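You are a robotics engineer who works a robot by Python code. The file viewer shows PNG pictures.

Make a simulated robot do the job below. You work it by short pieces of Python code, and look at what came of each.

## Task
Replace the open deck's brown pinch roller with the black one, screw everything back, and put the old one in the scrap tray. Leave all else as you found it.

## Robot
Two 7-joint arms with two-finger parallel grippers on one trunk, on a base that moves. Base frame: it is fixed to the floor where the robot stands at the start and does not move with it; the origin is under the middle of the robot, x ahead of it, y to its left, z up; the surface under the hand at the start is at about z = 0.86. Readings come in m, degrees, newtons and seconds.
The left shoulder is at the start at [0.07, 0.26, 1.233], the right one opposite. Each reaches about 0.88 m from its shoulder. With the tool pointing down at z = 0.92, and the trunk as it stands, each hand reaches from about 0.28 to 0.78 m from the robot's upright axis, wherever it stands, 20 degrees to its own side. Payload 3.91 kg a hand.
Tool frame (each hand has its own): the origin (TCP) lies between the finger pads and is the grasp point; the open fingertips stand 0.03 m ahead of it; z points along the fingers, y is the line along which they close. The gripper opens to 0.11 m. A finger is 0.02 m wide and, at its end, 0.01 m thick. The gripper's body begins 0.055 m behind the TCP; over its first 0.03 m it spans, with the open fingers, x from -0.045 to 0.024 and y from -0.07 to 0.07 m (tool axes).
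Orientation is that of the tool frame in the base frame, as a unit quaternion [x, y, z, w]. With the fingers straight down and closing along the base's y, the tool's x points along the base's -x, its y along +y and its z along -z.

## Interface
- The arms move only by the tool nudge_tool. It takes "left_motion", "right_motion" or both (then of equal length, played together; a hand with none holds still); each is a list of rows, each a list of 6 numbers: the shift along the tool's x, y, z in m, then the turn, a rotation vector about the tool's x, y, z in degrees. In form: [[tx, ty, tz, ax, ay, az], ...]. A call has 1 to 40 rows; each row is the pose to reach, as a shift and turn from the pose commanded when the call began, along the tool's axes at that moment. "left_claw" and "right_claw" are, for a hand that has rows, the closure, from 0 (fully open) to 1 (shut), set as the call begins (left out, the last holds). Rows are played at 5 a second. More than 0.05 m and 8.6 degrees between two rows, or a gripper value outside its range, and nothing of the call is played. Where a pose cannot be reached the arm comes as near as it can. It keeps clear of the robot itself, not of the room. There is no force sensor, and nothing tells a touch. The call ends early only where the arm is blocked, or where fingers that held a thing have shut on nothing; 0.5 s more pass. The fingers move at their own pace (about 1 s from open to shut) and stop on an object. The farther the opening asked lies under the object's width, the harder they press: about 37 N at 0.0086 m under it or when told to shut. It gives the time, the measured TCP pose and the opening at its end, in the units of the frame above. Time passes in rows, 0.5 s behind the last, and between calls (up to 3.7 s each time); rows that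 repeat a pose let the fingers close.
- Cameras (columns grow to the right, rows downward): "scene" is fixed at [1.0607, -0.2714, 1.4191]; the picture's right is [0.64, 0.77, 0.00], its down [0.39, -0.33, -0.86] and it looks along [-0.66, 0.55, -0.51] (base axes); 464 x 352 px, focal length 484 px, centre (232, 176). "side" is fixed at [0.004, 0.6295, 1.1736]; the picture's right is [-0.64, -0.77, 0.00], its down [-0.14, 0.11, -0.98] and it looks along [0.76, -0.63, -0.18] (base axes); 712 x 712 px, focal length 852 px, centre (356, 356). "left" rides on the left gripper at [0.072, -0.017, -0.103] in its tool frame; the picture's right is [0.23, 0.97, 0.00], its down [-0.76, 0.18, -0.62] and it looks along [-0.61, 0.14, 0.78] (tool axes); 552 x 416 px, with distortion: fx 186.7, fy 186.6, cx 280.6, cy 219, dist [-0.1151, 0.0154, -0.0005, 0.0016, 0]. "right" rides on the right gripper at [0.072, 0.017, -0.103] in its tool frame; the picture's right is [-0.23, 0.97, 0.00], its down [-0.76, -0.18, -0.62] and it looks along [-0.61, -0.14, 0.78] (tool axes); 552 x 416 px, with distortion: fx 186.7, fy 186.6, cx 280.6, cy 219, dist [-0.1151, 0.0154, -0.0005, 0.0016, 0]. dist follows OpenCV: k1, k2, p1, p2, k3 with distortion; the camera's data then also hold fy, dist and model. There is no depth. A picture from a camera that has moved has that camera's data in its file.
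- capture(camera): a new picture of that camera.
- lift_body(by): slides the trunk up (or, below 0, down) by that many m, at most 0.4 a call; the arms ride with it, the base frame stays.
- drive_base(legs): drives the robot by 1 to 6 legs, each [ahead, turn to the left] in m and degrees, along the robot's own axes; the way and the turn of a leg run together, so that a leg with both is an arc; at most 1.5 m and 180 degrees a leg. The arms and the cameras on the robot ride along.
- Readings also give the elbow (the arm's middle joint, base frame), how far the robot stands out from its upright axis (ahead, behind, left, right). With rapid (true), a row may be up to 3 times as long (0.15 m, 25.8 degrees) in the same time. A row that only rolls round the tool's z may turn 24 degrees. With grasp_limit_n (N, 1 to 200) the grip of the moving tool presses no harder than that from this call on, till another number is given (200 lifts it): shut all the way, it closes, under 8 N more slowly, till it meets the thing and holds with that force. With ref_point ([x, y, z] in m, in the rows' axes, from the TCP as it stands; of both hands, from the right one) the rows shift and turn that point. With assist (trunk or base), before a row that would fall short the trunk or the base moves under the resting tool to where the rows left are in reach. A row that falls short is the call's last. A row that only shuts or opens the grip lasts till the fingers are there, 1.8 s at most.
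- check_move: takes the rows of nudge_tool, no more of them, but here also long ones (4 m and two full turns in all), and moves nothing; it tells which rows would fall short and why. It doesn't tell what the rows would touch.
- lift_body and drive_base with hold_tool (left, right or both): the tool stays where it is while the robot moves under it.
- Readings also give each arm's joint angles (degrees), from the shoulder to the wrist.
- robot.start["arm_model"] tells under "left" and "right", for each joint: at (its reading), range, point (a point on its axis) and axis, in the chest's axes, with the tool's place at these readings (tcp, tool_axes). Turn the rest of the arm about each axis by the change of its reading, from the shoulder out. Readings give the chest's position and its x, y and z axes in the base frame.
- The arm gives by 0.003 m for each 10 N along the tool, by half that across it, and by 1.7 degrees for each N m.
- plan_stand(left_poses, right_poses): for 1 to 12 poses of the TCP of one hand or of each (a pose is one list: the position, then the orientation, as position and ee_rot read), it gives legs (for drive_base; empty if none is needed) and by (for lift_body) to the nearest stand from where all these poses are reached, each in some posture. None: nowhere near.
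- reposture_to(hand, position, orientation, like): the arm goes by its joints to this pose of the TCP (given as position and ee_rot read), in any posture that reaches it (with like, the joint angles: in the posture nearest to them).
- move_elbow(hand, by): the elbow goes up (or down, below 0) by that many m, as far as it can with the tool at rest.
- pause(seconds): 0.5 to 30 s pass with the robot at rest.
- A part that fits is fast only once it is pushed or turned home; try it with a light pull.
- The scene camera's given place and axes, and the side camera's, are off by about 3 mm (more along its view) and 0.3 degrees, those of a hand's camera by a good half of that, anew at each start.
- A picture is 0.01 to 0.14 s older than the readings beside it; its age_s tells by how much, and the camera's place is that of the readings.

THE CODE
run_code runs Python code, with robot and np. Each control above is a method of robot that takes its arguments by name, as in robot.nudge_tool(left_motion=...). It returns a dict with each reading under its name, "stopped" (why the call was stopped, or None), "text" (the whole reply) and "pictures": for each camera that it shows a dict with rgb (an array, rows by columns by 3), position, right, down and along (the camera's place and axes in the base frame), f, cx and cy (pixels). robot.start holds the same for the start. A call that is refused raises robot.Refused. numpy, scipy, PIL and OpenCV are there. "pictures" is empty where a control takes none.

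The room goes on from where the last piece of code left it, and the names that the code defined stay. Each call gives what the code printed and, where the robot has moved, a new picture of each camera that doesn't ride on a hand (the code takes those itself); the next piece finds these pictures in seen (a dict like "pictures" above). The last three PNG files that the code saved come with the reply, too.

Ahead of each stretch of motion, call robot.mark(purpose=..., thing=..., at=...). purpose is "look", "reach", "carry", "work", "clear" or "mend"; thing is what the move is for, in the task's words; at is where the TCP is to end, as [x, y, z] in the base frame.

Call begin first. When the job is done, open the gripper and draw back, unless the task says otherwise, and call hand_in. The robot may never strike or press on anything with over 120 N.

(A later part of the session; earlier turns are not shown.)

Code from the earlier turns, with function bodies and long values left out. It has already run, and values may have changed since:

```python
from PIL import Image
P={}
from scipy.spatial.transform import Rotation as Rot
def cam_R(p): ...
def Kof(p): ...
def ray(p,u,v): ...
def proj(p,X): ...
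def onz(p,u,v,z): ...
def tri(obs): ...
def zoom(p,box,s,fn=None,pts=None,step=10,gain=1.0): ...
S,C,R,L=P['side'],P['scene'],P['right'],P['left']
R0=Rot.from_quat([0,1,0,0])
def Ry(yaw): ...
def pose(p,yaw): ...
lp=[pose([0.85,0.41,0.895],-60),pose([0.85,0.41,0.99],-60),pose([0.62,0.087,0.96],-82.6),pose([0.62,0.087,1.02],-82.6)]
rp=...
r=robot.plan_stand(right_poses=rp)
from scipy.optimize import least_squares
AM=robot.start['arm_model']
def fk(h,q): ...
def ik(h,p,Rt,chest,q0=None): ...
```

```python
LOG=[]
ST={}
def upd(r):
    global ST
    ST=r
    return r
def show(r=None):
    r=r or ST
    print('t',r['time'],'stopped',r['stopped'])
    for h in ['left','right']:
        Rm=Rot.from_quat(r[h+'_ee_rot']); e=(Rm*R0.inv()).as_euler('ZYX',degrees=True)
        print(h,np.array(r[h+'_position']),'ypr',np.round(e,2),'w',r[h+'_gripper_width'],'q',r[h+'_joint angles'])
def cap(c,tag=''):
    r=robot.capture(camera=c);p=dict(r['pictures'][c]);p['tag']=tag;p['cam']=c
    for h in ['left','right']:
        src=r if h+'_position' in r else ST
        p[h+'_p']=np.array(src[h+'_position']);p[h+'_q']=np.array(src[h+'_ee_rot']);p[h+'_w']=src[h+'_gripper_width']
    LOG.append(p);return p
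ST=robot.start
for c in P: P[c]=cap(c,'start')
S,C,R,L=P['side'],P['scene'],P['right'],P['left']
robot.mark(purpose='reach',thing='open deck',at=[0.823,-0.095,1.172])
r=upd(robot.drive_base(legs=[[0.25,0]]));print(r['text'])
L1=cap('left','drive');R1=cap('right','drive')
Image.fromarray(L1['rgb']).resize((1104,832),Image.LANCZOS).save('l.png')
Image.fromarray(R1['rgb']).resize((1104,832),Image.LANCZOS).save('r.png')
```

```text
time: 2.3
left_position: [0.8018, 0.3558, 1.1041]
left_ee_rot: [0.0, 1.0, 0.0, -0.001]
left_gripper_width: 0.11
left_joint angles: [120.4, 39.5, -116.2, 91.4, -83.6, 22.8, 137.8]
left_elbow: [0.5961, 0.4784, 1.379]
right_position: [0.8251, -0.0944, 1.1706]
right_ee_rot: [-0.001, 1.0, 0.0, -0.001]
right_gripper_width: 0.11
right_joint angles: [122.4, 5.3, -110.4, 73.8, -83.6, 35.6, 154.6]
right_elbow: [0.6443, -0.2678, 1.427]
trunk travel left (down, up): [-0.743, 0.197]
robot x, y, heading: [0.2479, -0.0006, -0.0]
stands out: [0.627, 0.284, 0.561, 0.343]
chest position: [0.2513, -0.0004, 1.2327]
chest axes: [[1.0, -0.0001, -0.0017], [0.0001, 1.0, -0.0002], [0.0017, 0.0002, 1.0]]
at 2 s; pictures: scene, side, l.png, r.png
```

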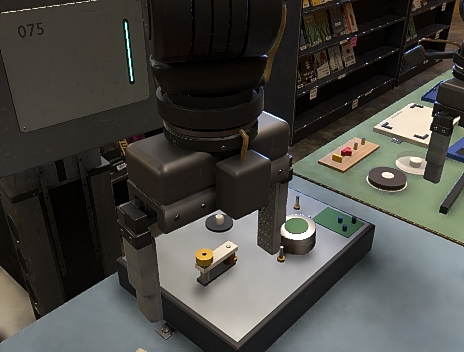

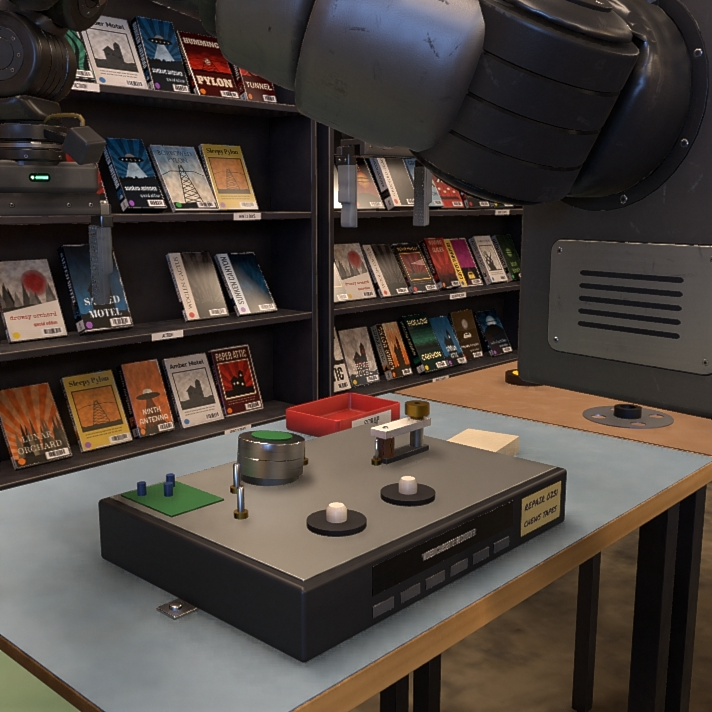

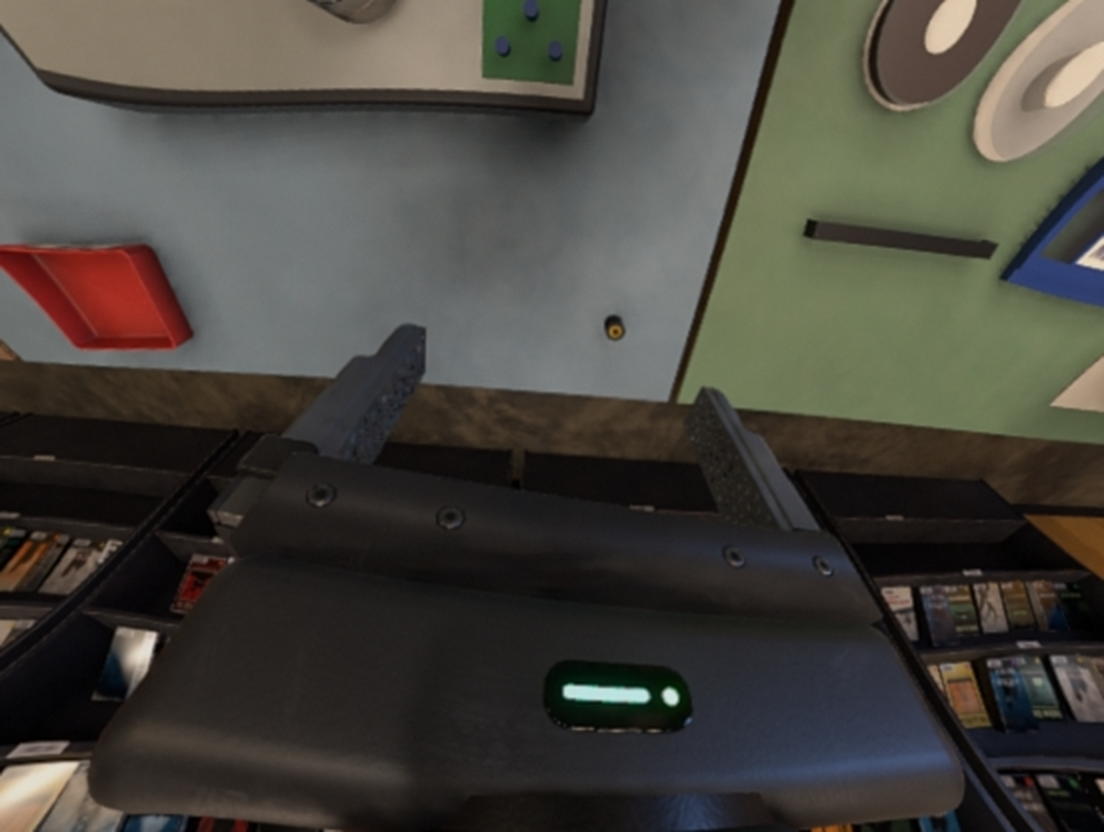

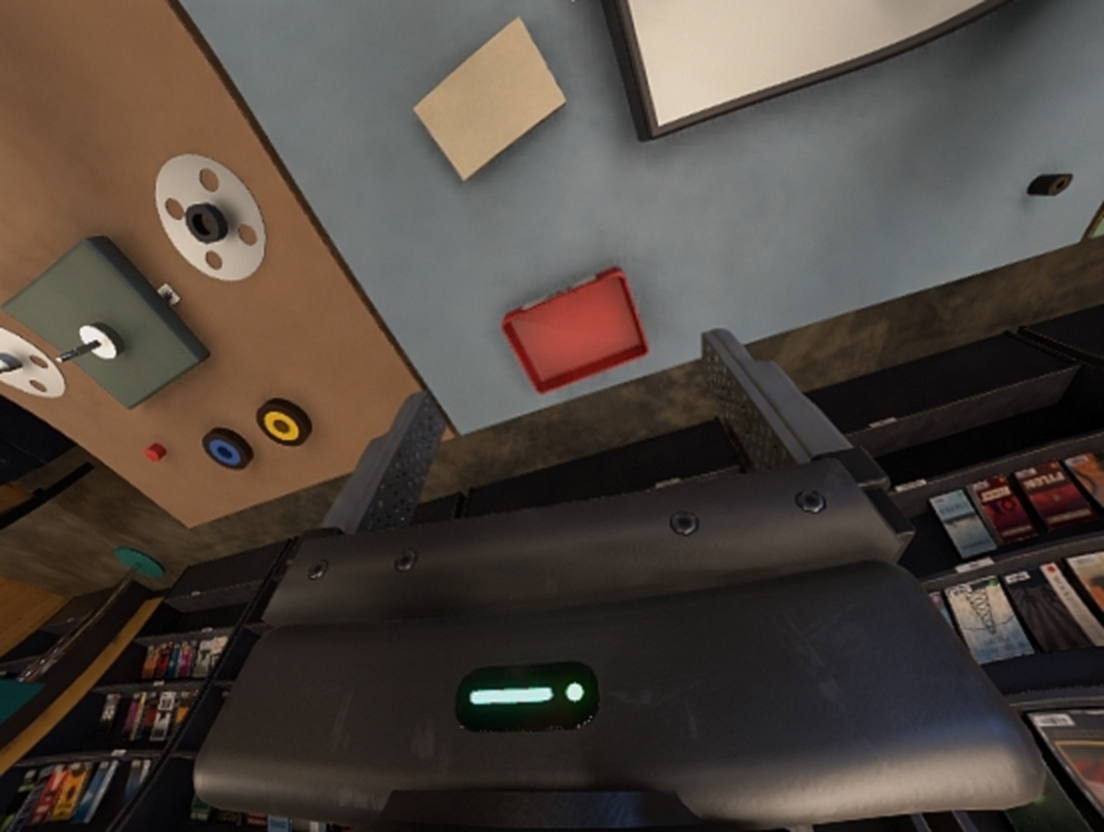

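```python
r=robot.capture(camera='right');print(r['text']);print(r.keys())
print(r['pictures']['right']['position'],R1['position'])
L1=cap('left','drive2');R1=cap('right','drive2')
print(L1['position'],R1['position'])
zoom(R1,(195,0,345,100),8,'a.png')
zoom(L1,(290,150,325,178),30,'b.png',step=5,gain=1.5)
zoom(R1,(505,78,545,105),26,'c.png',step=5,gain=1.5)
for a,b in [((291,156),(259,8.5)),((306,180),(283,50.5)),((267.7,202),(231.7,90)),((250.5,181),(206.5,54.5))]:
    print('pad',tri([(R,*a),(R1,*b)]))
for uv in [(251,161),(311,134),(324,175),(270,196)]: print('tray',onz(R1,*uv,0.888))
```

```text
taken
dict_keys(['stopped', 'text', 'taken', 'pictures'])
[ 0.7525 -0.0779  1.2721] [ 0.7525 -0.0779  1.2721]
[0.7303 0.3379 1.2077] [ 0.7525 -0.0779  1.2721]
pad (array([ 0.643 , -0.0885,  0.8773]), [array([ 0.05, -0.01]), array([-0.07,  0.02])])
pad (array([ 0.7082, -0.0652,  0.8754]), [array([ 0.21, -0.04]), array([-0.29,  0.08])])
pad (array([ 0.7449, -0.1685,  0.8793]), [array([ 0.11, -0.04]), array([-0.16,  0.05])])
pad (array([ 0.6797, -0.1924,  0.8777]), [array([ 0.16, -0.06]), array([-0.22,  0.07])])
tray [ 0.8809 -0.1734  0.888 ]
tray [ 0.8546 -0.0411  0.888 ]
tray [ 0.9486 -0.0248  0.888 ]
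tray [ 0.9746 -0.1564  0.888 ]
at 2 s; pictures: a.png, b.png, c.png
```

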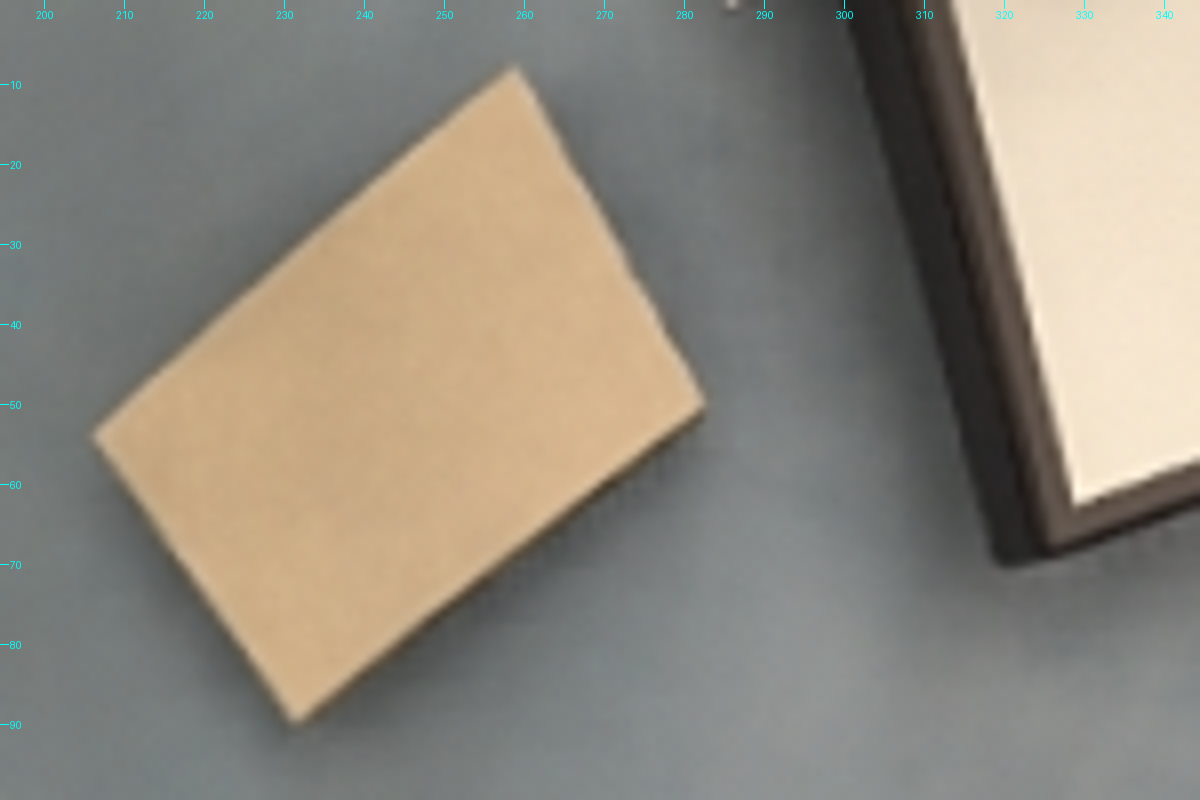

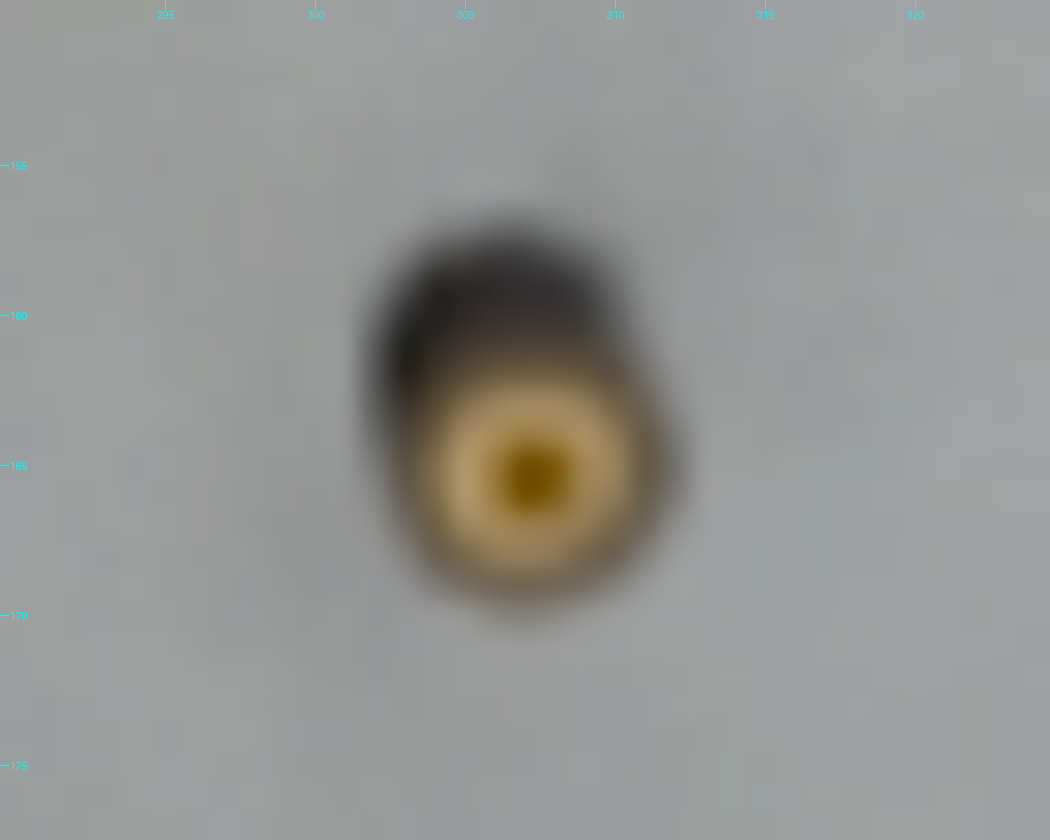

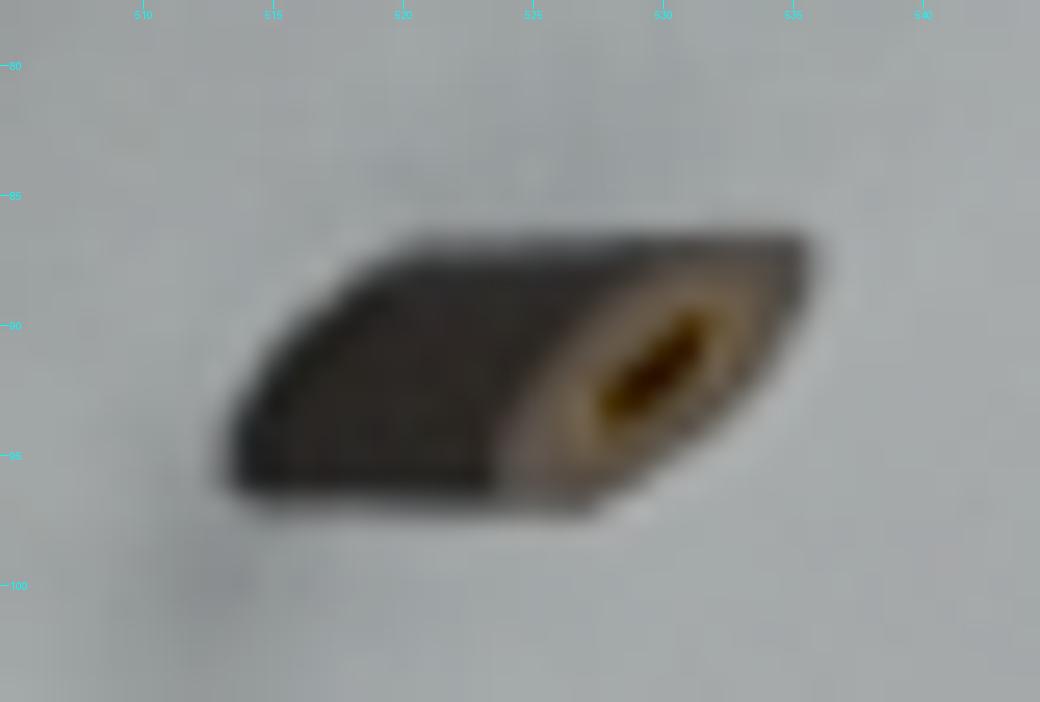

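```python
print('black',tri([(R,479.7,195),(L1,307.3,165.3),(R1,529.6,91.7)]))
CMD={h:[np.array(ST[h+'_position']),Rot.from_quat(ST[h+'_ee_rot'])] for h in ['left','right']}
YAW={'left':0.,'right':0.}
def rows_for(h,poses):
    p0,Rc=CMD[h]
    return [list(map(float,np.r_[Rc.inv().apply(p-p0),(Rc.inv()*Rt).as_rotvec(degrees=True)])) for p,Rt in poses]
def bez(ctrl,t):
    c=[np.array(x,float) for x in ctrl]
    while len(c)>1: c=[(1-t)*a+t*b for a,b in zip(c[:-1],c[1:])]
    return c[0]
def ease(n):
    if n<=2: return np.arange(1,n+1)/n
    k=min(3,n//2); v=np.array([min(1,(i+1)/(k+1),(n-i)/(k+1)) for i in range(n)]); return np.cumsum(v)/v.sum()
def path(h,ctrl,yaw=None,step=0.03,nmin=2):
    p0=CMD[h][0];y0=YAW[h]; yaw=y0 if yaw is None else yaw
    ts=np.linspace(0,1,200);pts=np.array([bez([p0]+list(ctrl),t) for t in ts]);s=np.r_[0,np.cumsum(np.linalg.norm(np.diff(pts,axis=0),axis=1))]
    n=nmin
    while True:
        e=ease(n);m=np.diff(np.r_[0,e]).max()
        if m*s[-1]<=step and m*abs(yaw-y0)<=8.2: break
        n+=1
    out=[]
    for f in e:
        t=np.interp(f*s[-1],s,ts) if s[-1]>1e-9 else f
        out.append((bez([p0]+list(ctrl),t),y0+(yaw-y0)*f))
    return out
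def claw(w): return float(np.clip(1-w/0.11,0,1))
def play(h,pl,w=None,check=False,**kw):
    poses=[(np.array(p,float),Ry(y)) for p,y in pl]
    a={h+'_motion':rows_for(h,poses)}
    if check: 
        r=robot.check_move(**a);print(r['text']);return r
    if w is not None: a[h+'_claw']=claw(w)
    r=upd(robot.nudge_tool(**a,**kw))
    CMD[h]=[poses[-1][0],poses[-1][1]];YAW[h]=pl[-1][1]
    Rm=Rot.from_quat(r[h+'_ee_rot']); e=(Rm*CMD[h][1].inv()).as_rotvec(degrees=True)
    print(f"t={r['time']} {h} stopped={r['stopped']} pos={np.array(r[h+'_position'])} err_mm={np.round((np.array(r[h+'_position'])-CMD[h][0])*1000,2)} roterr={np.round(e,2)} w={r[h+'_gripper_width']} q={r[h+'_joint angles']} chest={r['chest position']}")
    if r['stopped'] or not r['text'].startswith('time'): print(r['text'])
    return r
pl=path('right',[[0.66,0.02,1.14],[0.624,0.037,1.04]],yaw=52,step=0.035)
play('right',pl,check=True)
for yy in [40,45]:
    play('right',path('right',[[0.66,0.02,1.14],[0.624,0.037,0.987]],yaw=yy),check=True)
play('right',pl+[([0.624,0.037,0.987],y) for y in range(52,400,20)],check=True)
```

```text
black (array([0.8521, 0.4168, 0.8742]), [array([ 0.43, -0.33]), array([-0.39,  0.24]), array([-0.42,  0.3 ])])
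every row is in reach
every row is in reach
every row is in reach
right hand would fall short: row 20 (row 20: joint 5, 7 at its end (1 is at the shoulder); short by 0.001 m and 203.0 degrees; the last pose is in reach with the trunk moved by 0.05 m; with assist the robot looks for a place from which the rows are in reach)
at 2 s; pictures: scene, side
```

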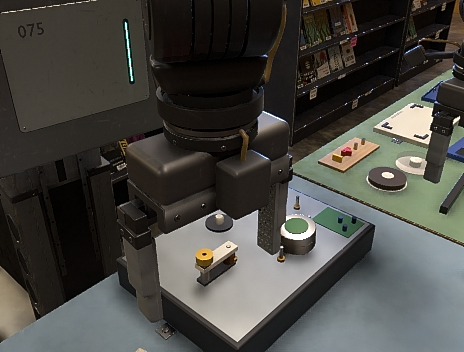

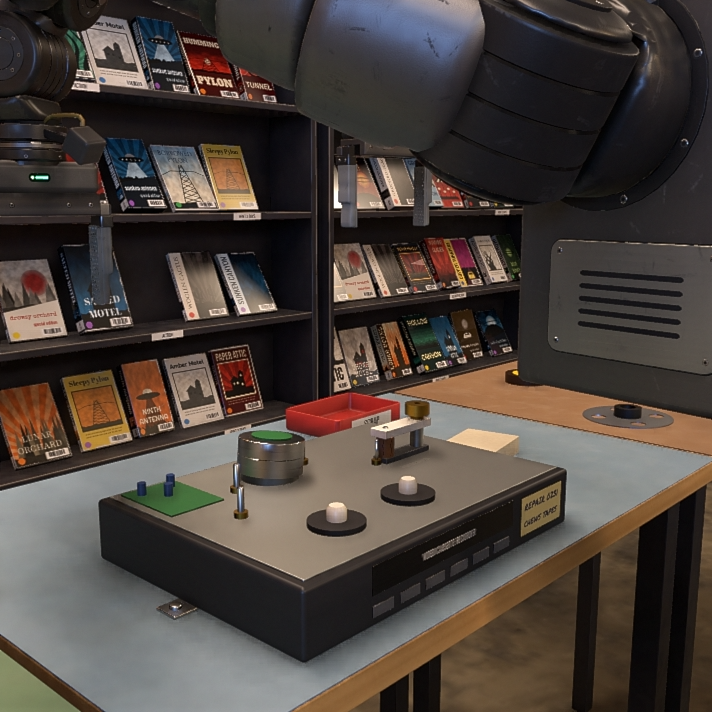

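```python
def rows_for2(h,pl):
    p0,Rc=CMD[h];rows=[]
    for p,y in pl:
        rv=(Rc.inv()*Ry(y)).as_rotvec(degrees=True)
        if abs(y-YAW[h])>170: rv=np.array([0,0,-(y-YAW[h])])
        rows.append(list(map(float,np.r_[Rc.inv().apply(np.array(p)-p0),rv])))
    return rows
def play(h,pl,w=None,check=False,**kw):
    a={h+'_motion':rows_for2(h,pl)}
    if check: 
        r=robot.check_move(**a);print(r['text']);return r
    if w is not None: a[h+'_claw']=claw(w)
    r=upd(robot.nudge_tool(**a,**kw))
    CMD[h]=[np.array(pl[-1][0],float),Ry(pl[-1][1])];YAW[h]=pl[-1][1]
    rep(h,r)
    return r
def rep(h,r):
    Rm=Rot.from_quat(r[h+'_ee_rot']); e=(Rm*CMD[h][1].inv()).as_rotvec(degrees=True)
    print(f"t={r['time']} {h} stopped={r['stopped']} pos={np.array(r[h+'_position'])} err_mm={np.round((np.array(r[h+'_position'])-CMD[h][0])*1000,2)} roterr={np.round(e,2)} w={r[h+'_gripper_width']} q={r[h+'_joint angles']} chest={r['chest position']}")
    if r['stopped'] or not r['text'].startswith('time'): print(r['text'])
play('right',pl+[([0.624,0.037,0.987],y) for y in range(52,400,20)],check=True)
robot.mark(purpose='reach',thing='thumb nut',at=[0.624,0.037,0.987])
pl=path('right',[[0.66,0.02,1.14],[0.624,0.037,1.03]],yaw=48,step=0.035)
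r=play('right',pl,w=0.05)
print(r['text'])
R2=cap('right','above nut');S2=cap('side','above nut');C2=cap('scene','above nut')
zoom(R2,(200,80,400,250),6,'a.png')
zoom(S2,(350,310,480,475),7,'b.png')
zoom(C2,(150,170,270,295),9,'c.png')
```

```text
every row is in reach
t=5.3 right stopped=None pos=[0.6218 0.0374 1.0311] err_mm=[-2.2  0.4  1.1] roterr=[-0.47 -0.08 -0.2 ] w=0.0507 q=[116.6, -7.9, -106.1, 113.0, -61.9, 16.8, 163.5] chest=[0.2503, 0.0, 1.2328]
time: 5.3
left_position: [0.7998, 0.355, 1.1046]
left_ee_rot: [0.0, 1.0, 0.0, 0.0]
left_gripper_width: 0.11
left_joint angles: [120.3, 39.5, -116.2, 91.4, -83.6, 22.8, 137.8]
left_elbow: [0.5948, 0.4789, 1.378]
right_position: [0.6218, 0.0374, 1.0311]
right_ee_rot: [-0.405, 0.914, -0.004, -0.001]
right_gripper_width: 0.0507
right_joint angles: [116.6, -7.9, -106.1, 113.0, -61.9, 16.8, 163.5]
right_elbow: [0.6545, -0.1775, 1.3937]
right joints allow a turn about the tool's z of: [10.0, -300.0]
trunk travel left (down, up): [-0.743, 0.197]
robot x, y, heading: [0.2478, -0.0006, -0.0]
stands out: [0.604, 0.284, 0.561, 0.324]
chest position: [0.2503, 0.0, 1.2328]
chest axes: [[1.0, 0.0, -0.0001], [0.0, 1.0, -0.0002], [0.0001, 0.0002, 1.0]]
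at 5 s; pictures: scene, side, a.png, b.png, c.png
```

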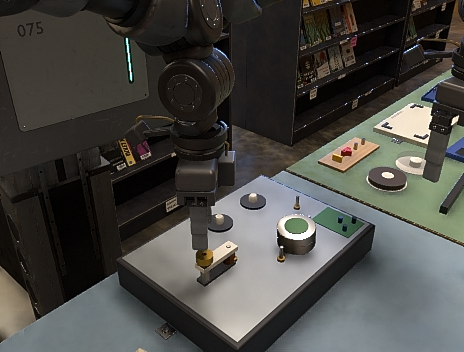

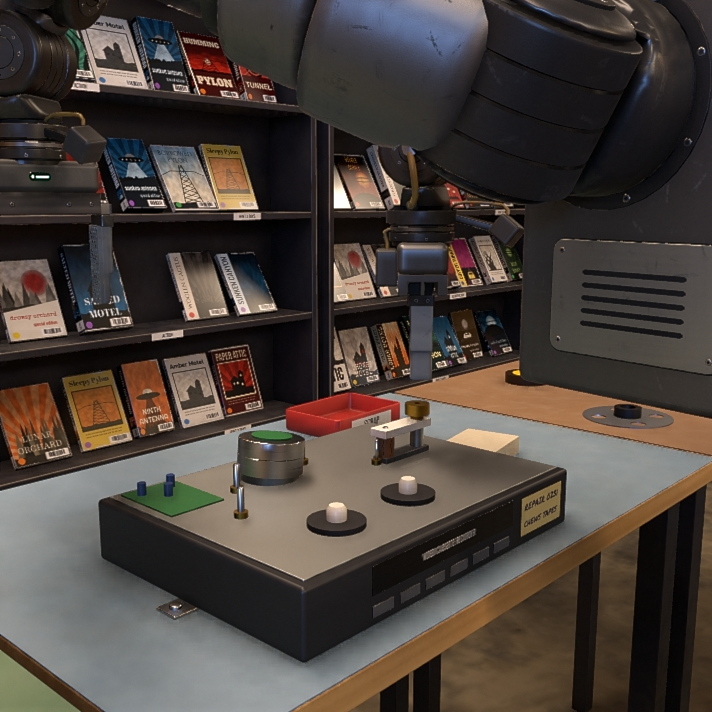

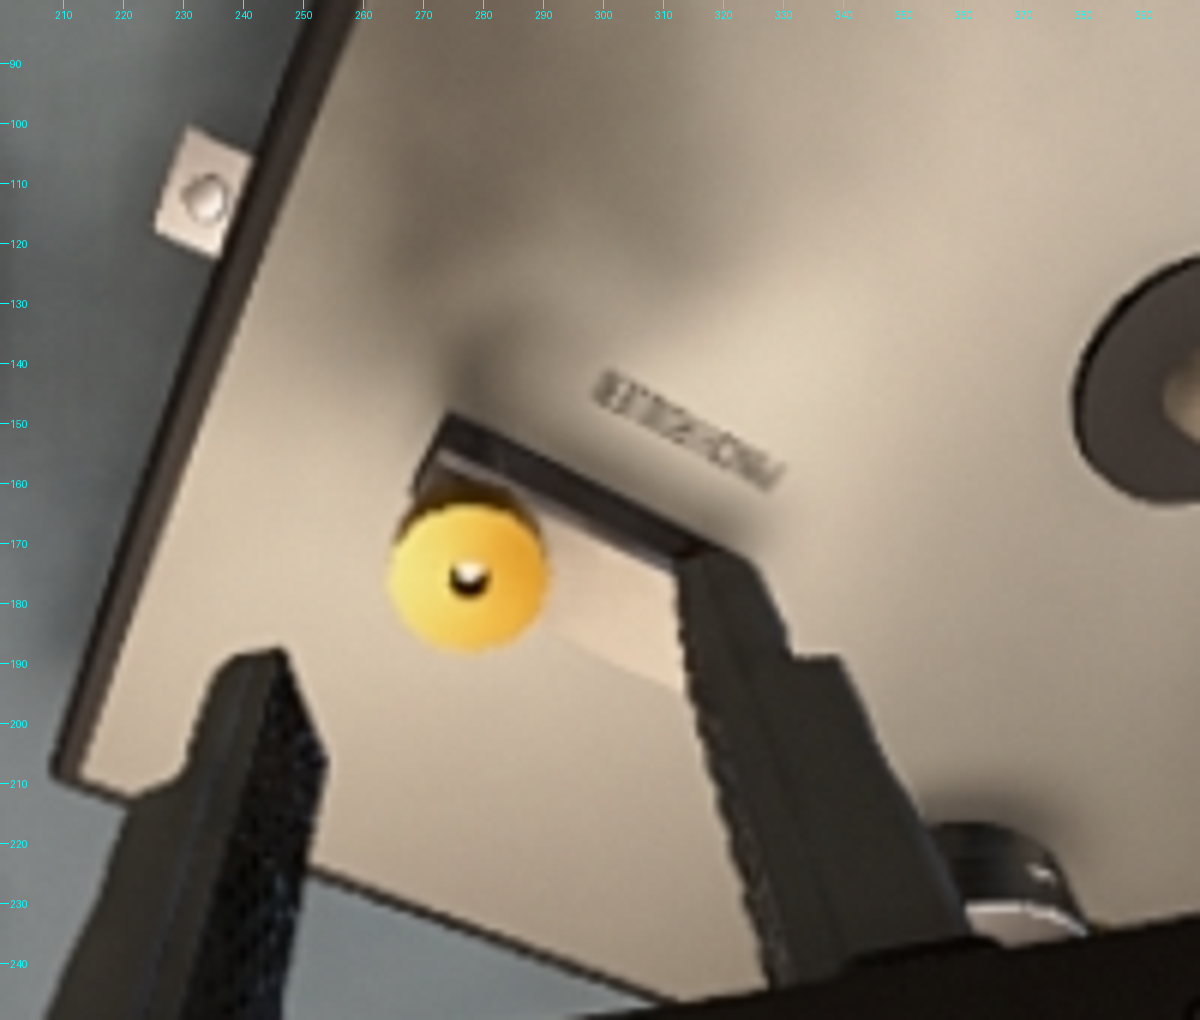

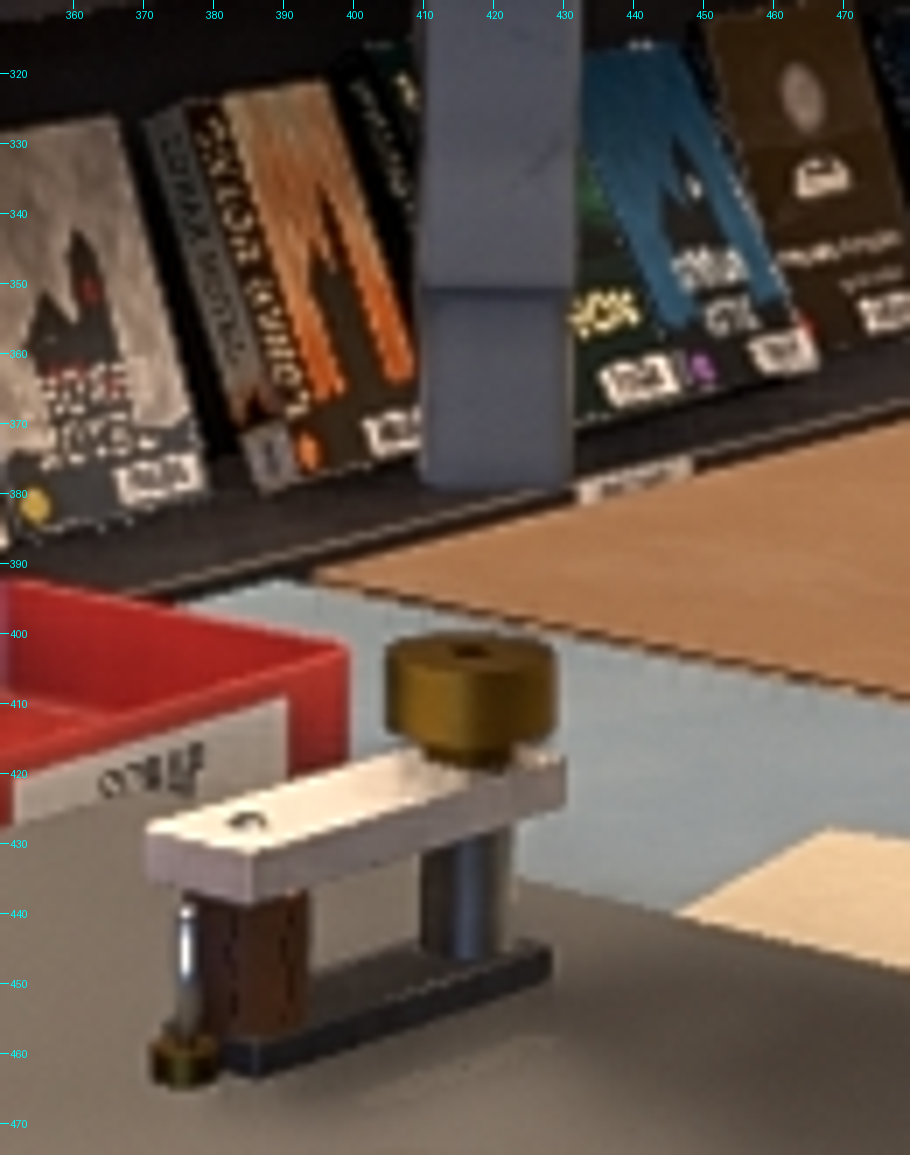

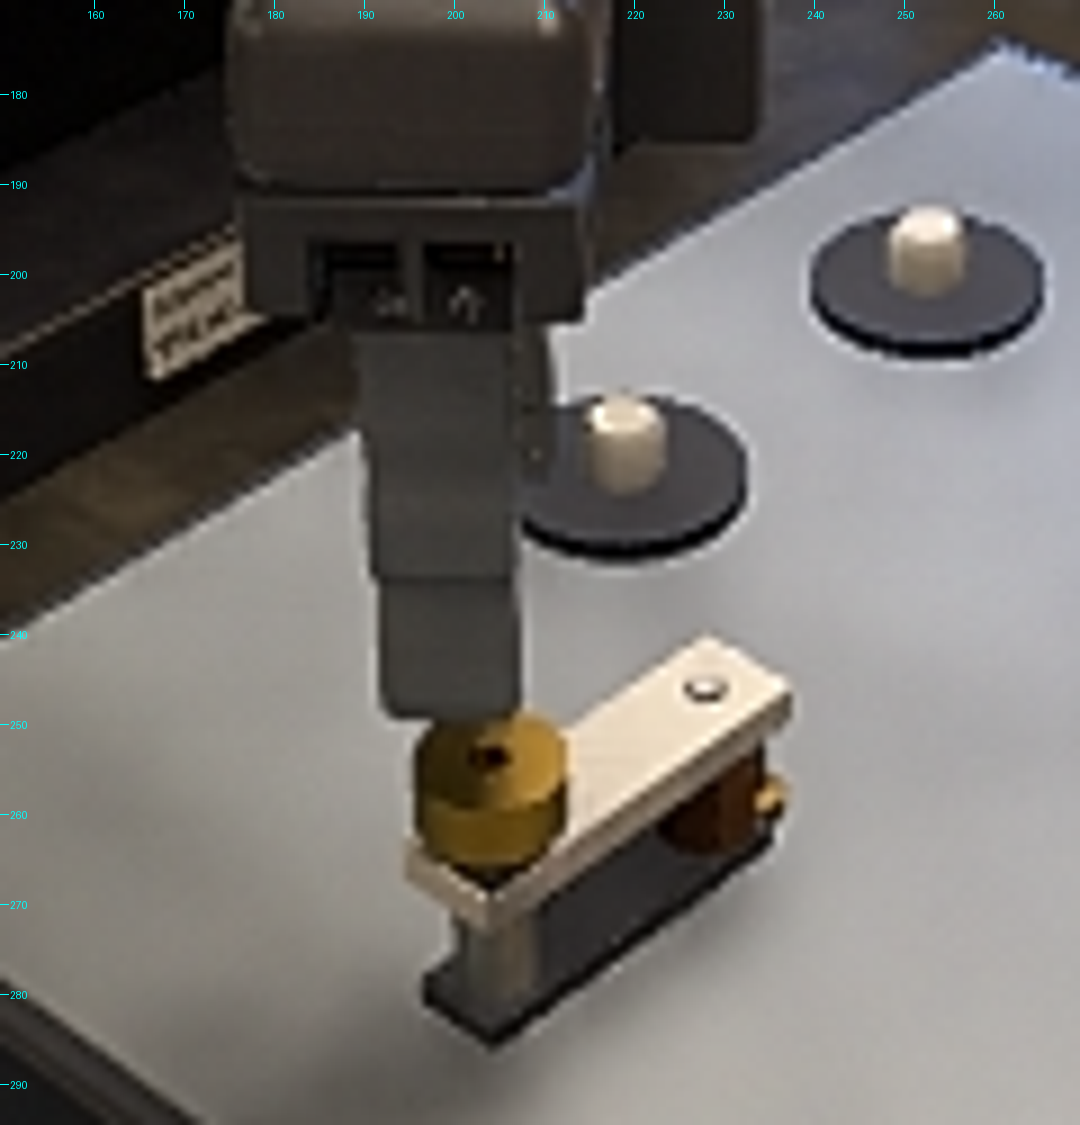

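```python
def orth(M):
    u,s,vt=np.linalg.svd(M);return u@vt
MOUNT={}
for h in ['left','right']:
    Rs=[];ts=[]
    for p in LOG:
        if p['cam']==h:
            Rt=Rot.from_quat(p[h+'_q']);Rs.append(Rt.inv().as_matrix()@orth(cam_R(p)));ts.append(Rt.inv().apply(p['position']-p[h+'_p']))
    print(h,np.array(ts));print(np.mean(Rs,0))
    MOUNT[h]=(np.mean(ts,0),orth(np.mean(Rs,0)))
def fingerpts(w,zs=(0.03,)):
    return np.array([[sx*0.01,sy*(w/2+t),z] for z in zs for sy in(1,-1) for t in (0,0.01) for sx in (1,-1)])
def tool2w(p,h,X): return p[h+'_p']+Rot.from_quat(p[h+'_q']).apply(X)
F=tool2w(R2,'right',fingerpts(0.0507,(0.03,0.0)))
zoom(R2,(220,140,350,240),9,'a.png',pts=proj(R2,F),gain=1.8)
zoom(S2,(395,340,445,425),12,'b.png',pts=proj(S2,F),gain=1.3)
zoom(C2,(180,205,225,275),14,'c.png',pts=proj(C2,F),gain=1.3)
print(tri([(R,363.8,150.5),(R2,277.6,175.7)]))
for z in [0.962,0.966,0.97]: print(onz(R2,277.6,175.7,z))
```

```text
left [[ 0.0715 -0.0166 -0.103 ]
 [ 0.0717 -0.0179 -0.1035]
 [ 0.0717 -0.0179 -0.1035]]
[[ 0.2278 -0.7619 -0.6063]
 [ 0.9737  0.1784  0.1417]
 [ 0.0002 -0.6227  0.7825]]
right [[ 0.0722  0.0167 -0.1009]
 [ 0.0728  0.0166 -0.1014]
 [ 0.0728  0.0166 -0.1014]
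 [ 0.0717  0.0168 -0.1005]]
[[-0.2285 -0.7612 -0.6069]
 [ 0.9735 -0.1784 -0.1428]
 [ 0.0004 -0.6235  0.7818]]
(array([0.6381, 0.0446, 0.9405]), [array([0.01, 0.16]), array([ 0.15, -0.21])])
[0.6297 0.0391 0.962 ]
[0.6281 0.0381 0.966 ]
[0.6264 0.0371 0.97  ]
at 5 s; pictures: a.png, b.png, c.png
```

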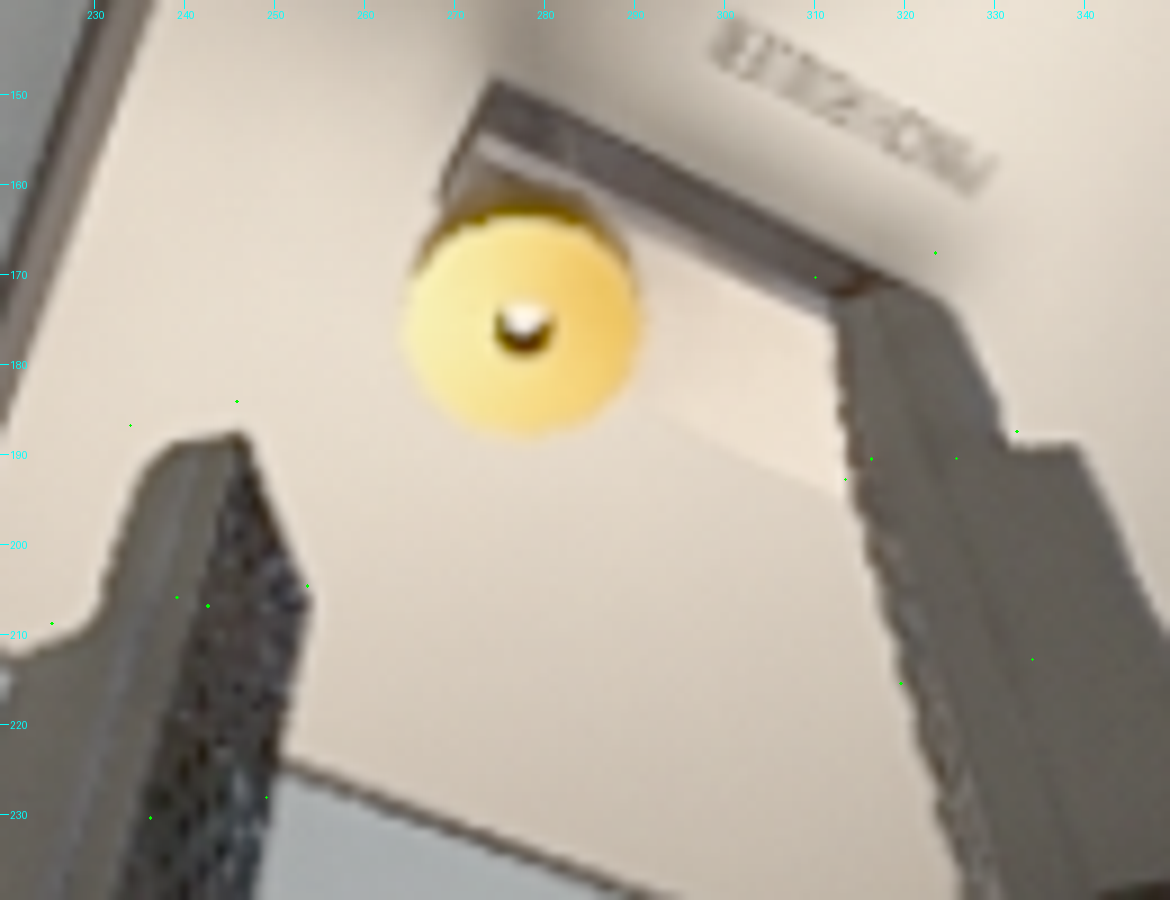

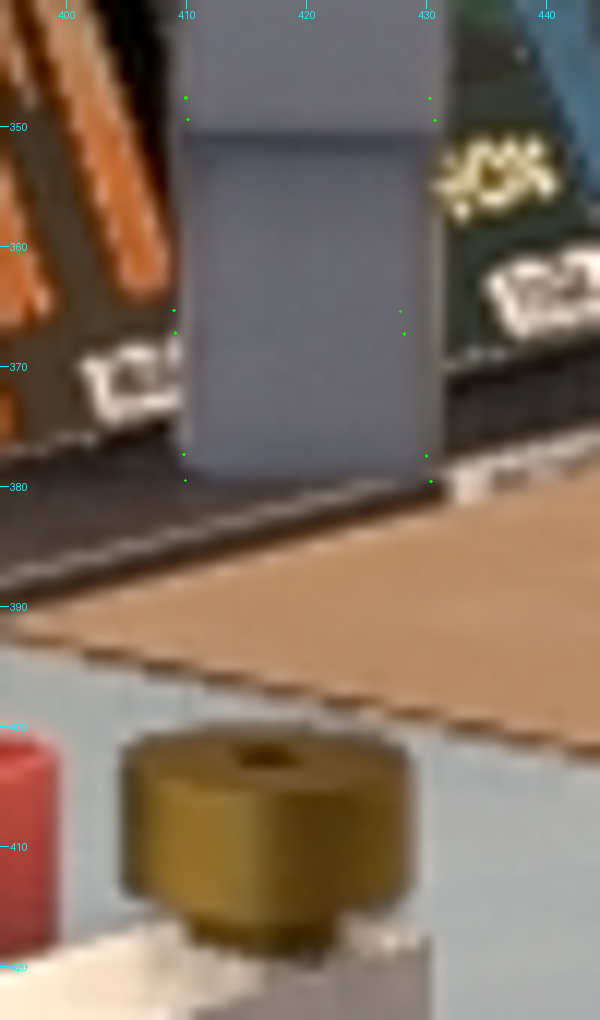

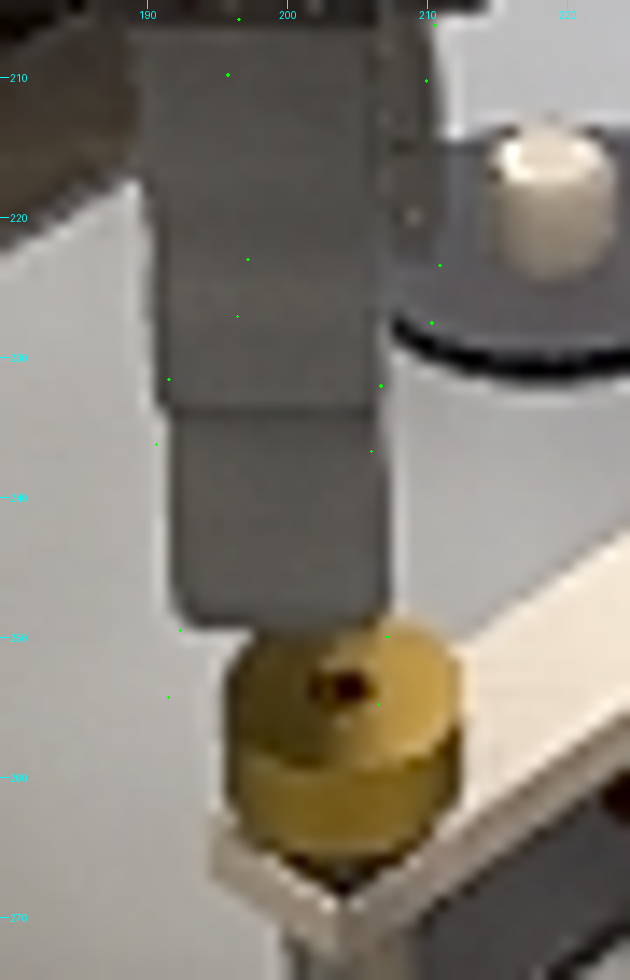

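```python
print(tri([(S,416.8-.3,402.6),(C,203.8,253.6+4),(R2,277.6-.8,175.7-2.4)]))
print(tri([(S,416.8-.3,402.6),(R2,277.6-.8,175.7-2.4)]))
print(tri([(S,416.8-.3,402.6+1),(C,203.8,253.6+4.5)]))
def toolpose(p):
    h=p['cam'];Rt=orth(cam_R(p))@MR[h].T
    return p['position']-Rt@MT[h],Rt
MT={'left':np.array([0.072,-0.017,-0.103]),'right':np.array([0.072,0.017,-0.103])}
MR={h:MOUNT[h][1] for h in MOUNT}
L2=cap('left','x')
for p in LOG:
    if p['cam'] in MT:
        t,Rt=toolpose(p);print(p['cam'],p['tag'],t,p[p['cam']+'_p'],(Rot.from_matrix(Rt)*R0.inv()).as_euler('ZYX',degrees=True))
Image.fromarray(R2['rgb']).resize((1104,832),Image.LANCZOS).save('r.png')
```

```text
(array([0.6257, 0.0363, 0.9685]), [array([ 0.34, -0.11]), array([-0.25,  0.36]), array([0.55, 0.69])])
(array([0.626 , 0.0359, 0.9681]), [array([0.41, 0.2 ]), array([0.04, 0.51])])
(array([0.6253, 0.0371, 0.9675]), [array([ 0.05, -0.01]), array([0.04, 0.  ])])
left start [0.5503 0.356  1.104 ] [0.5499 0.3555 1.1041] [-0.0418  0.0878  0.0905]
right start [ 0.5724 -0.0949  1.1701] [ 0.5727 -0.0945  1.1723] [ 0.0444  0.0719 -0.0172]
left drive [0.8022 0.3548 1.1046] [0.8018 0.3558 1.1041] [ 0.021   0.0707 -0.0452]
right drive [ 0.8242 -0.0949  1.1689] [ 0.8251 -0.0944  1.1706] [ 0.0892  0.1797 -0.038 ]
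left drive2 [0.8022 0.3548 1.1046] [0.8018 0.3558 1.1041] [ 0.021   0.0707 -0.0452]
right drive2 [ 0.8242 -0.0949  1.1689] [ 0.8251 -0.0944  1.1706] [ 0.0892  0.1797 -0.038 ]
right above nut [0.6222 0.038  1.0289] [0.6218 0.0374 1.0311] [47.9182  0.0891 -0.279 ]
left x [0.8003 0.3536 1.1052] [0.7998 0.355  1.1046] [-0.1657  0.1387 -0.1145]
at 5 s; pictures: r.png
```

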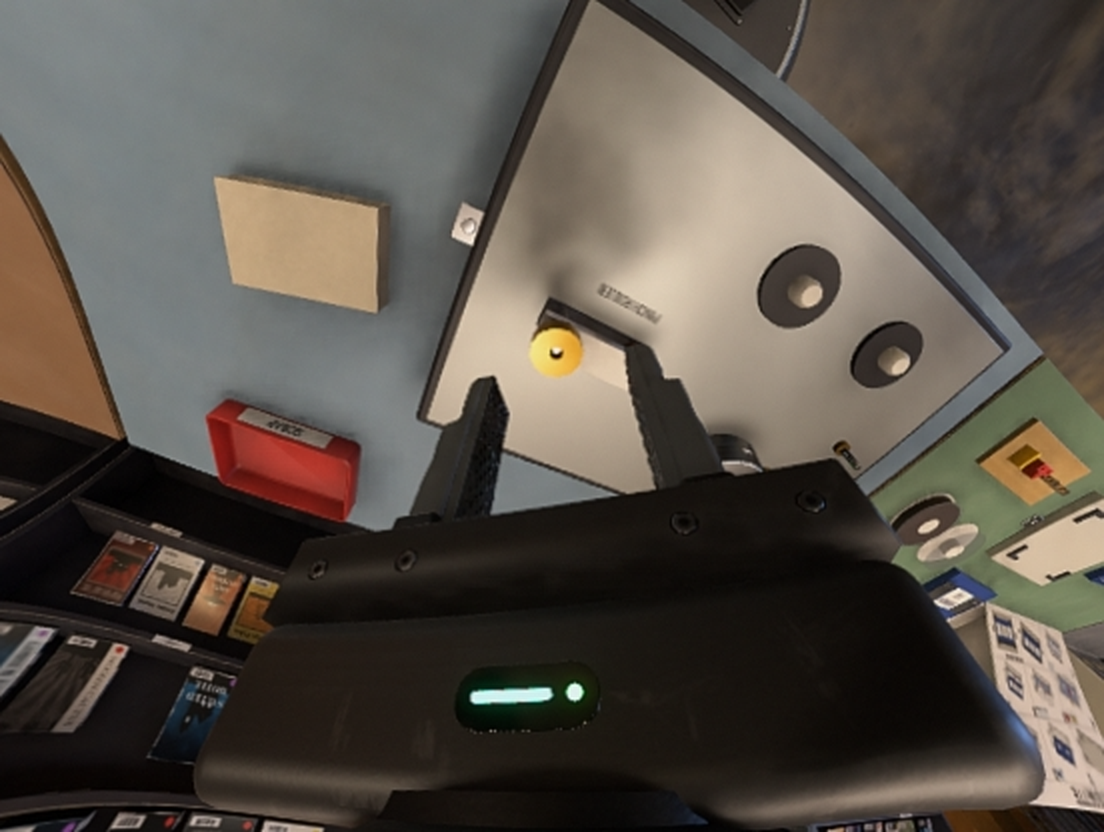

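```python
CMD['right'][0]=CMD['right'][0]+np.array([-0.0022,0.0002,0.0011])
robot.mark(purpose='reach',thing='thumb nut',at=[0.6257,0.0364,0.9865])
r=play('right',path('right',[[0.6257,0.0364,1.01],[0.6257,0.0364,0.9865]],yaw=48,step=0.015),w=0.036)
def three(h,tag): return cap(h,tag),cap('side',tag),cap('scene',tag)
def montage(ims,fn):
    W=sum(i.width for i in ims);H=max(i.height for i in ims);m=Image.new('RGB',(W,H));x=0
    for i in ims: m.paste(i,(x,0));x+=i.width
    m.save(fn)
R3,S3,C3=three('right','at nut')
F=tool2w(R3,'right',fingerpts(ST['right_gripper_width']))
zoom(R3,(235,150,345,240),10,'a.png',pts=proj(R3,F),gain=1.5)
montage([zoom(S3,(365,370,445,470),9,pts=proj(S3,F),gain=1.3),zoom(C3,(180,215,245,295),11,pts=proj(C3,F),gain=1.3)],'b.png')
```

```text
t=6.5 right stopped=None pos=[0.6262 0.0371 0.9863] err_mm=[ 0.5  0.7 -0.2] roterr=[-0.47 -0.08 -0.35] w=0.0354 q=[111.2, -9.2, -109.9, 111.6, -61.2, 11.3, 162.2] chest=[0.2505, 0.0, 1.2328]
at 6 s; pictures: scene, side, a.png, b.png
```

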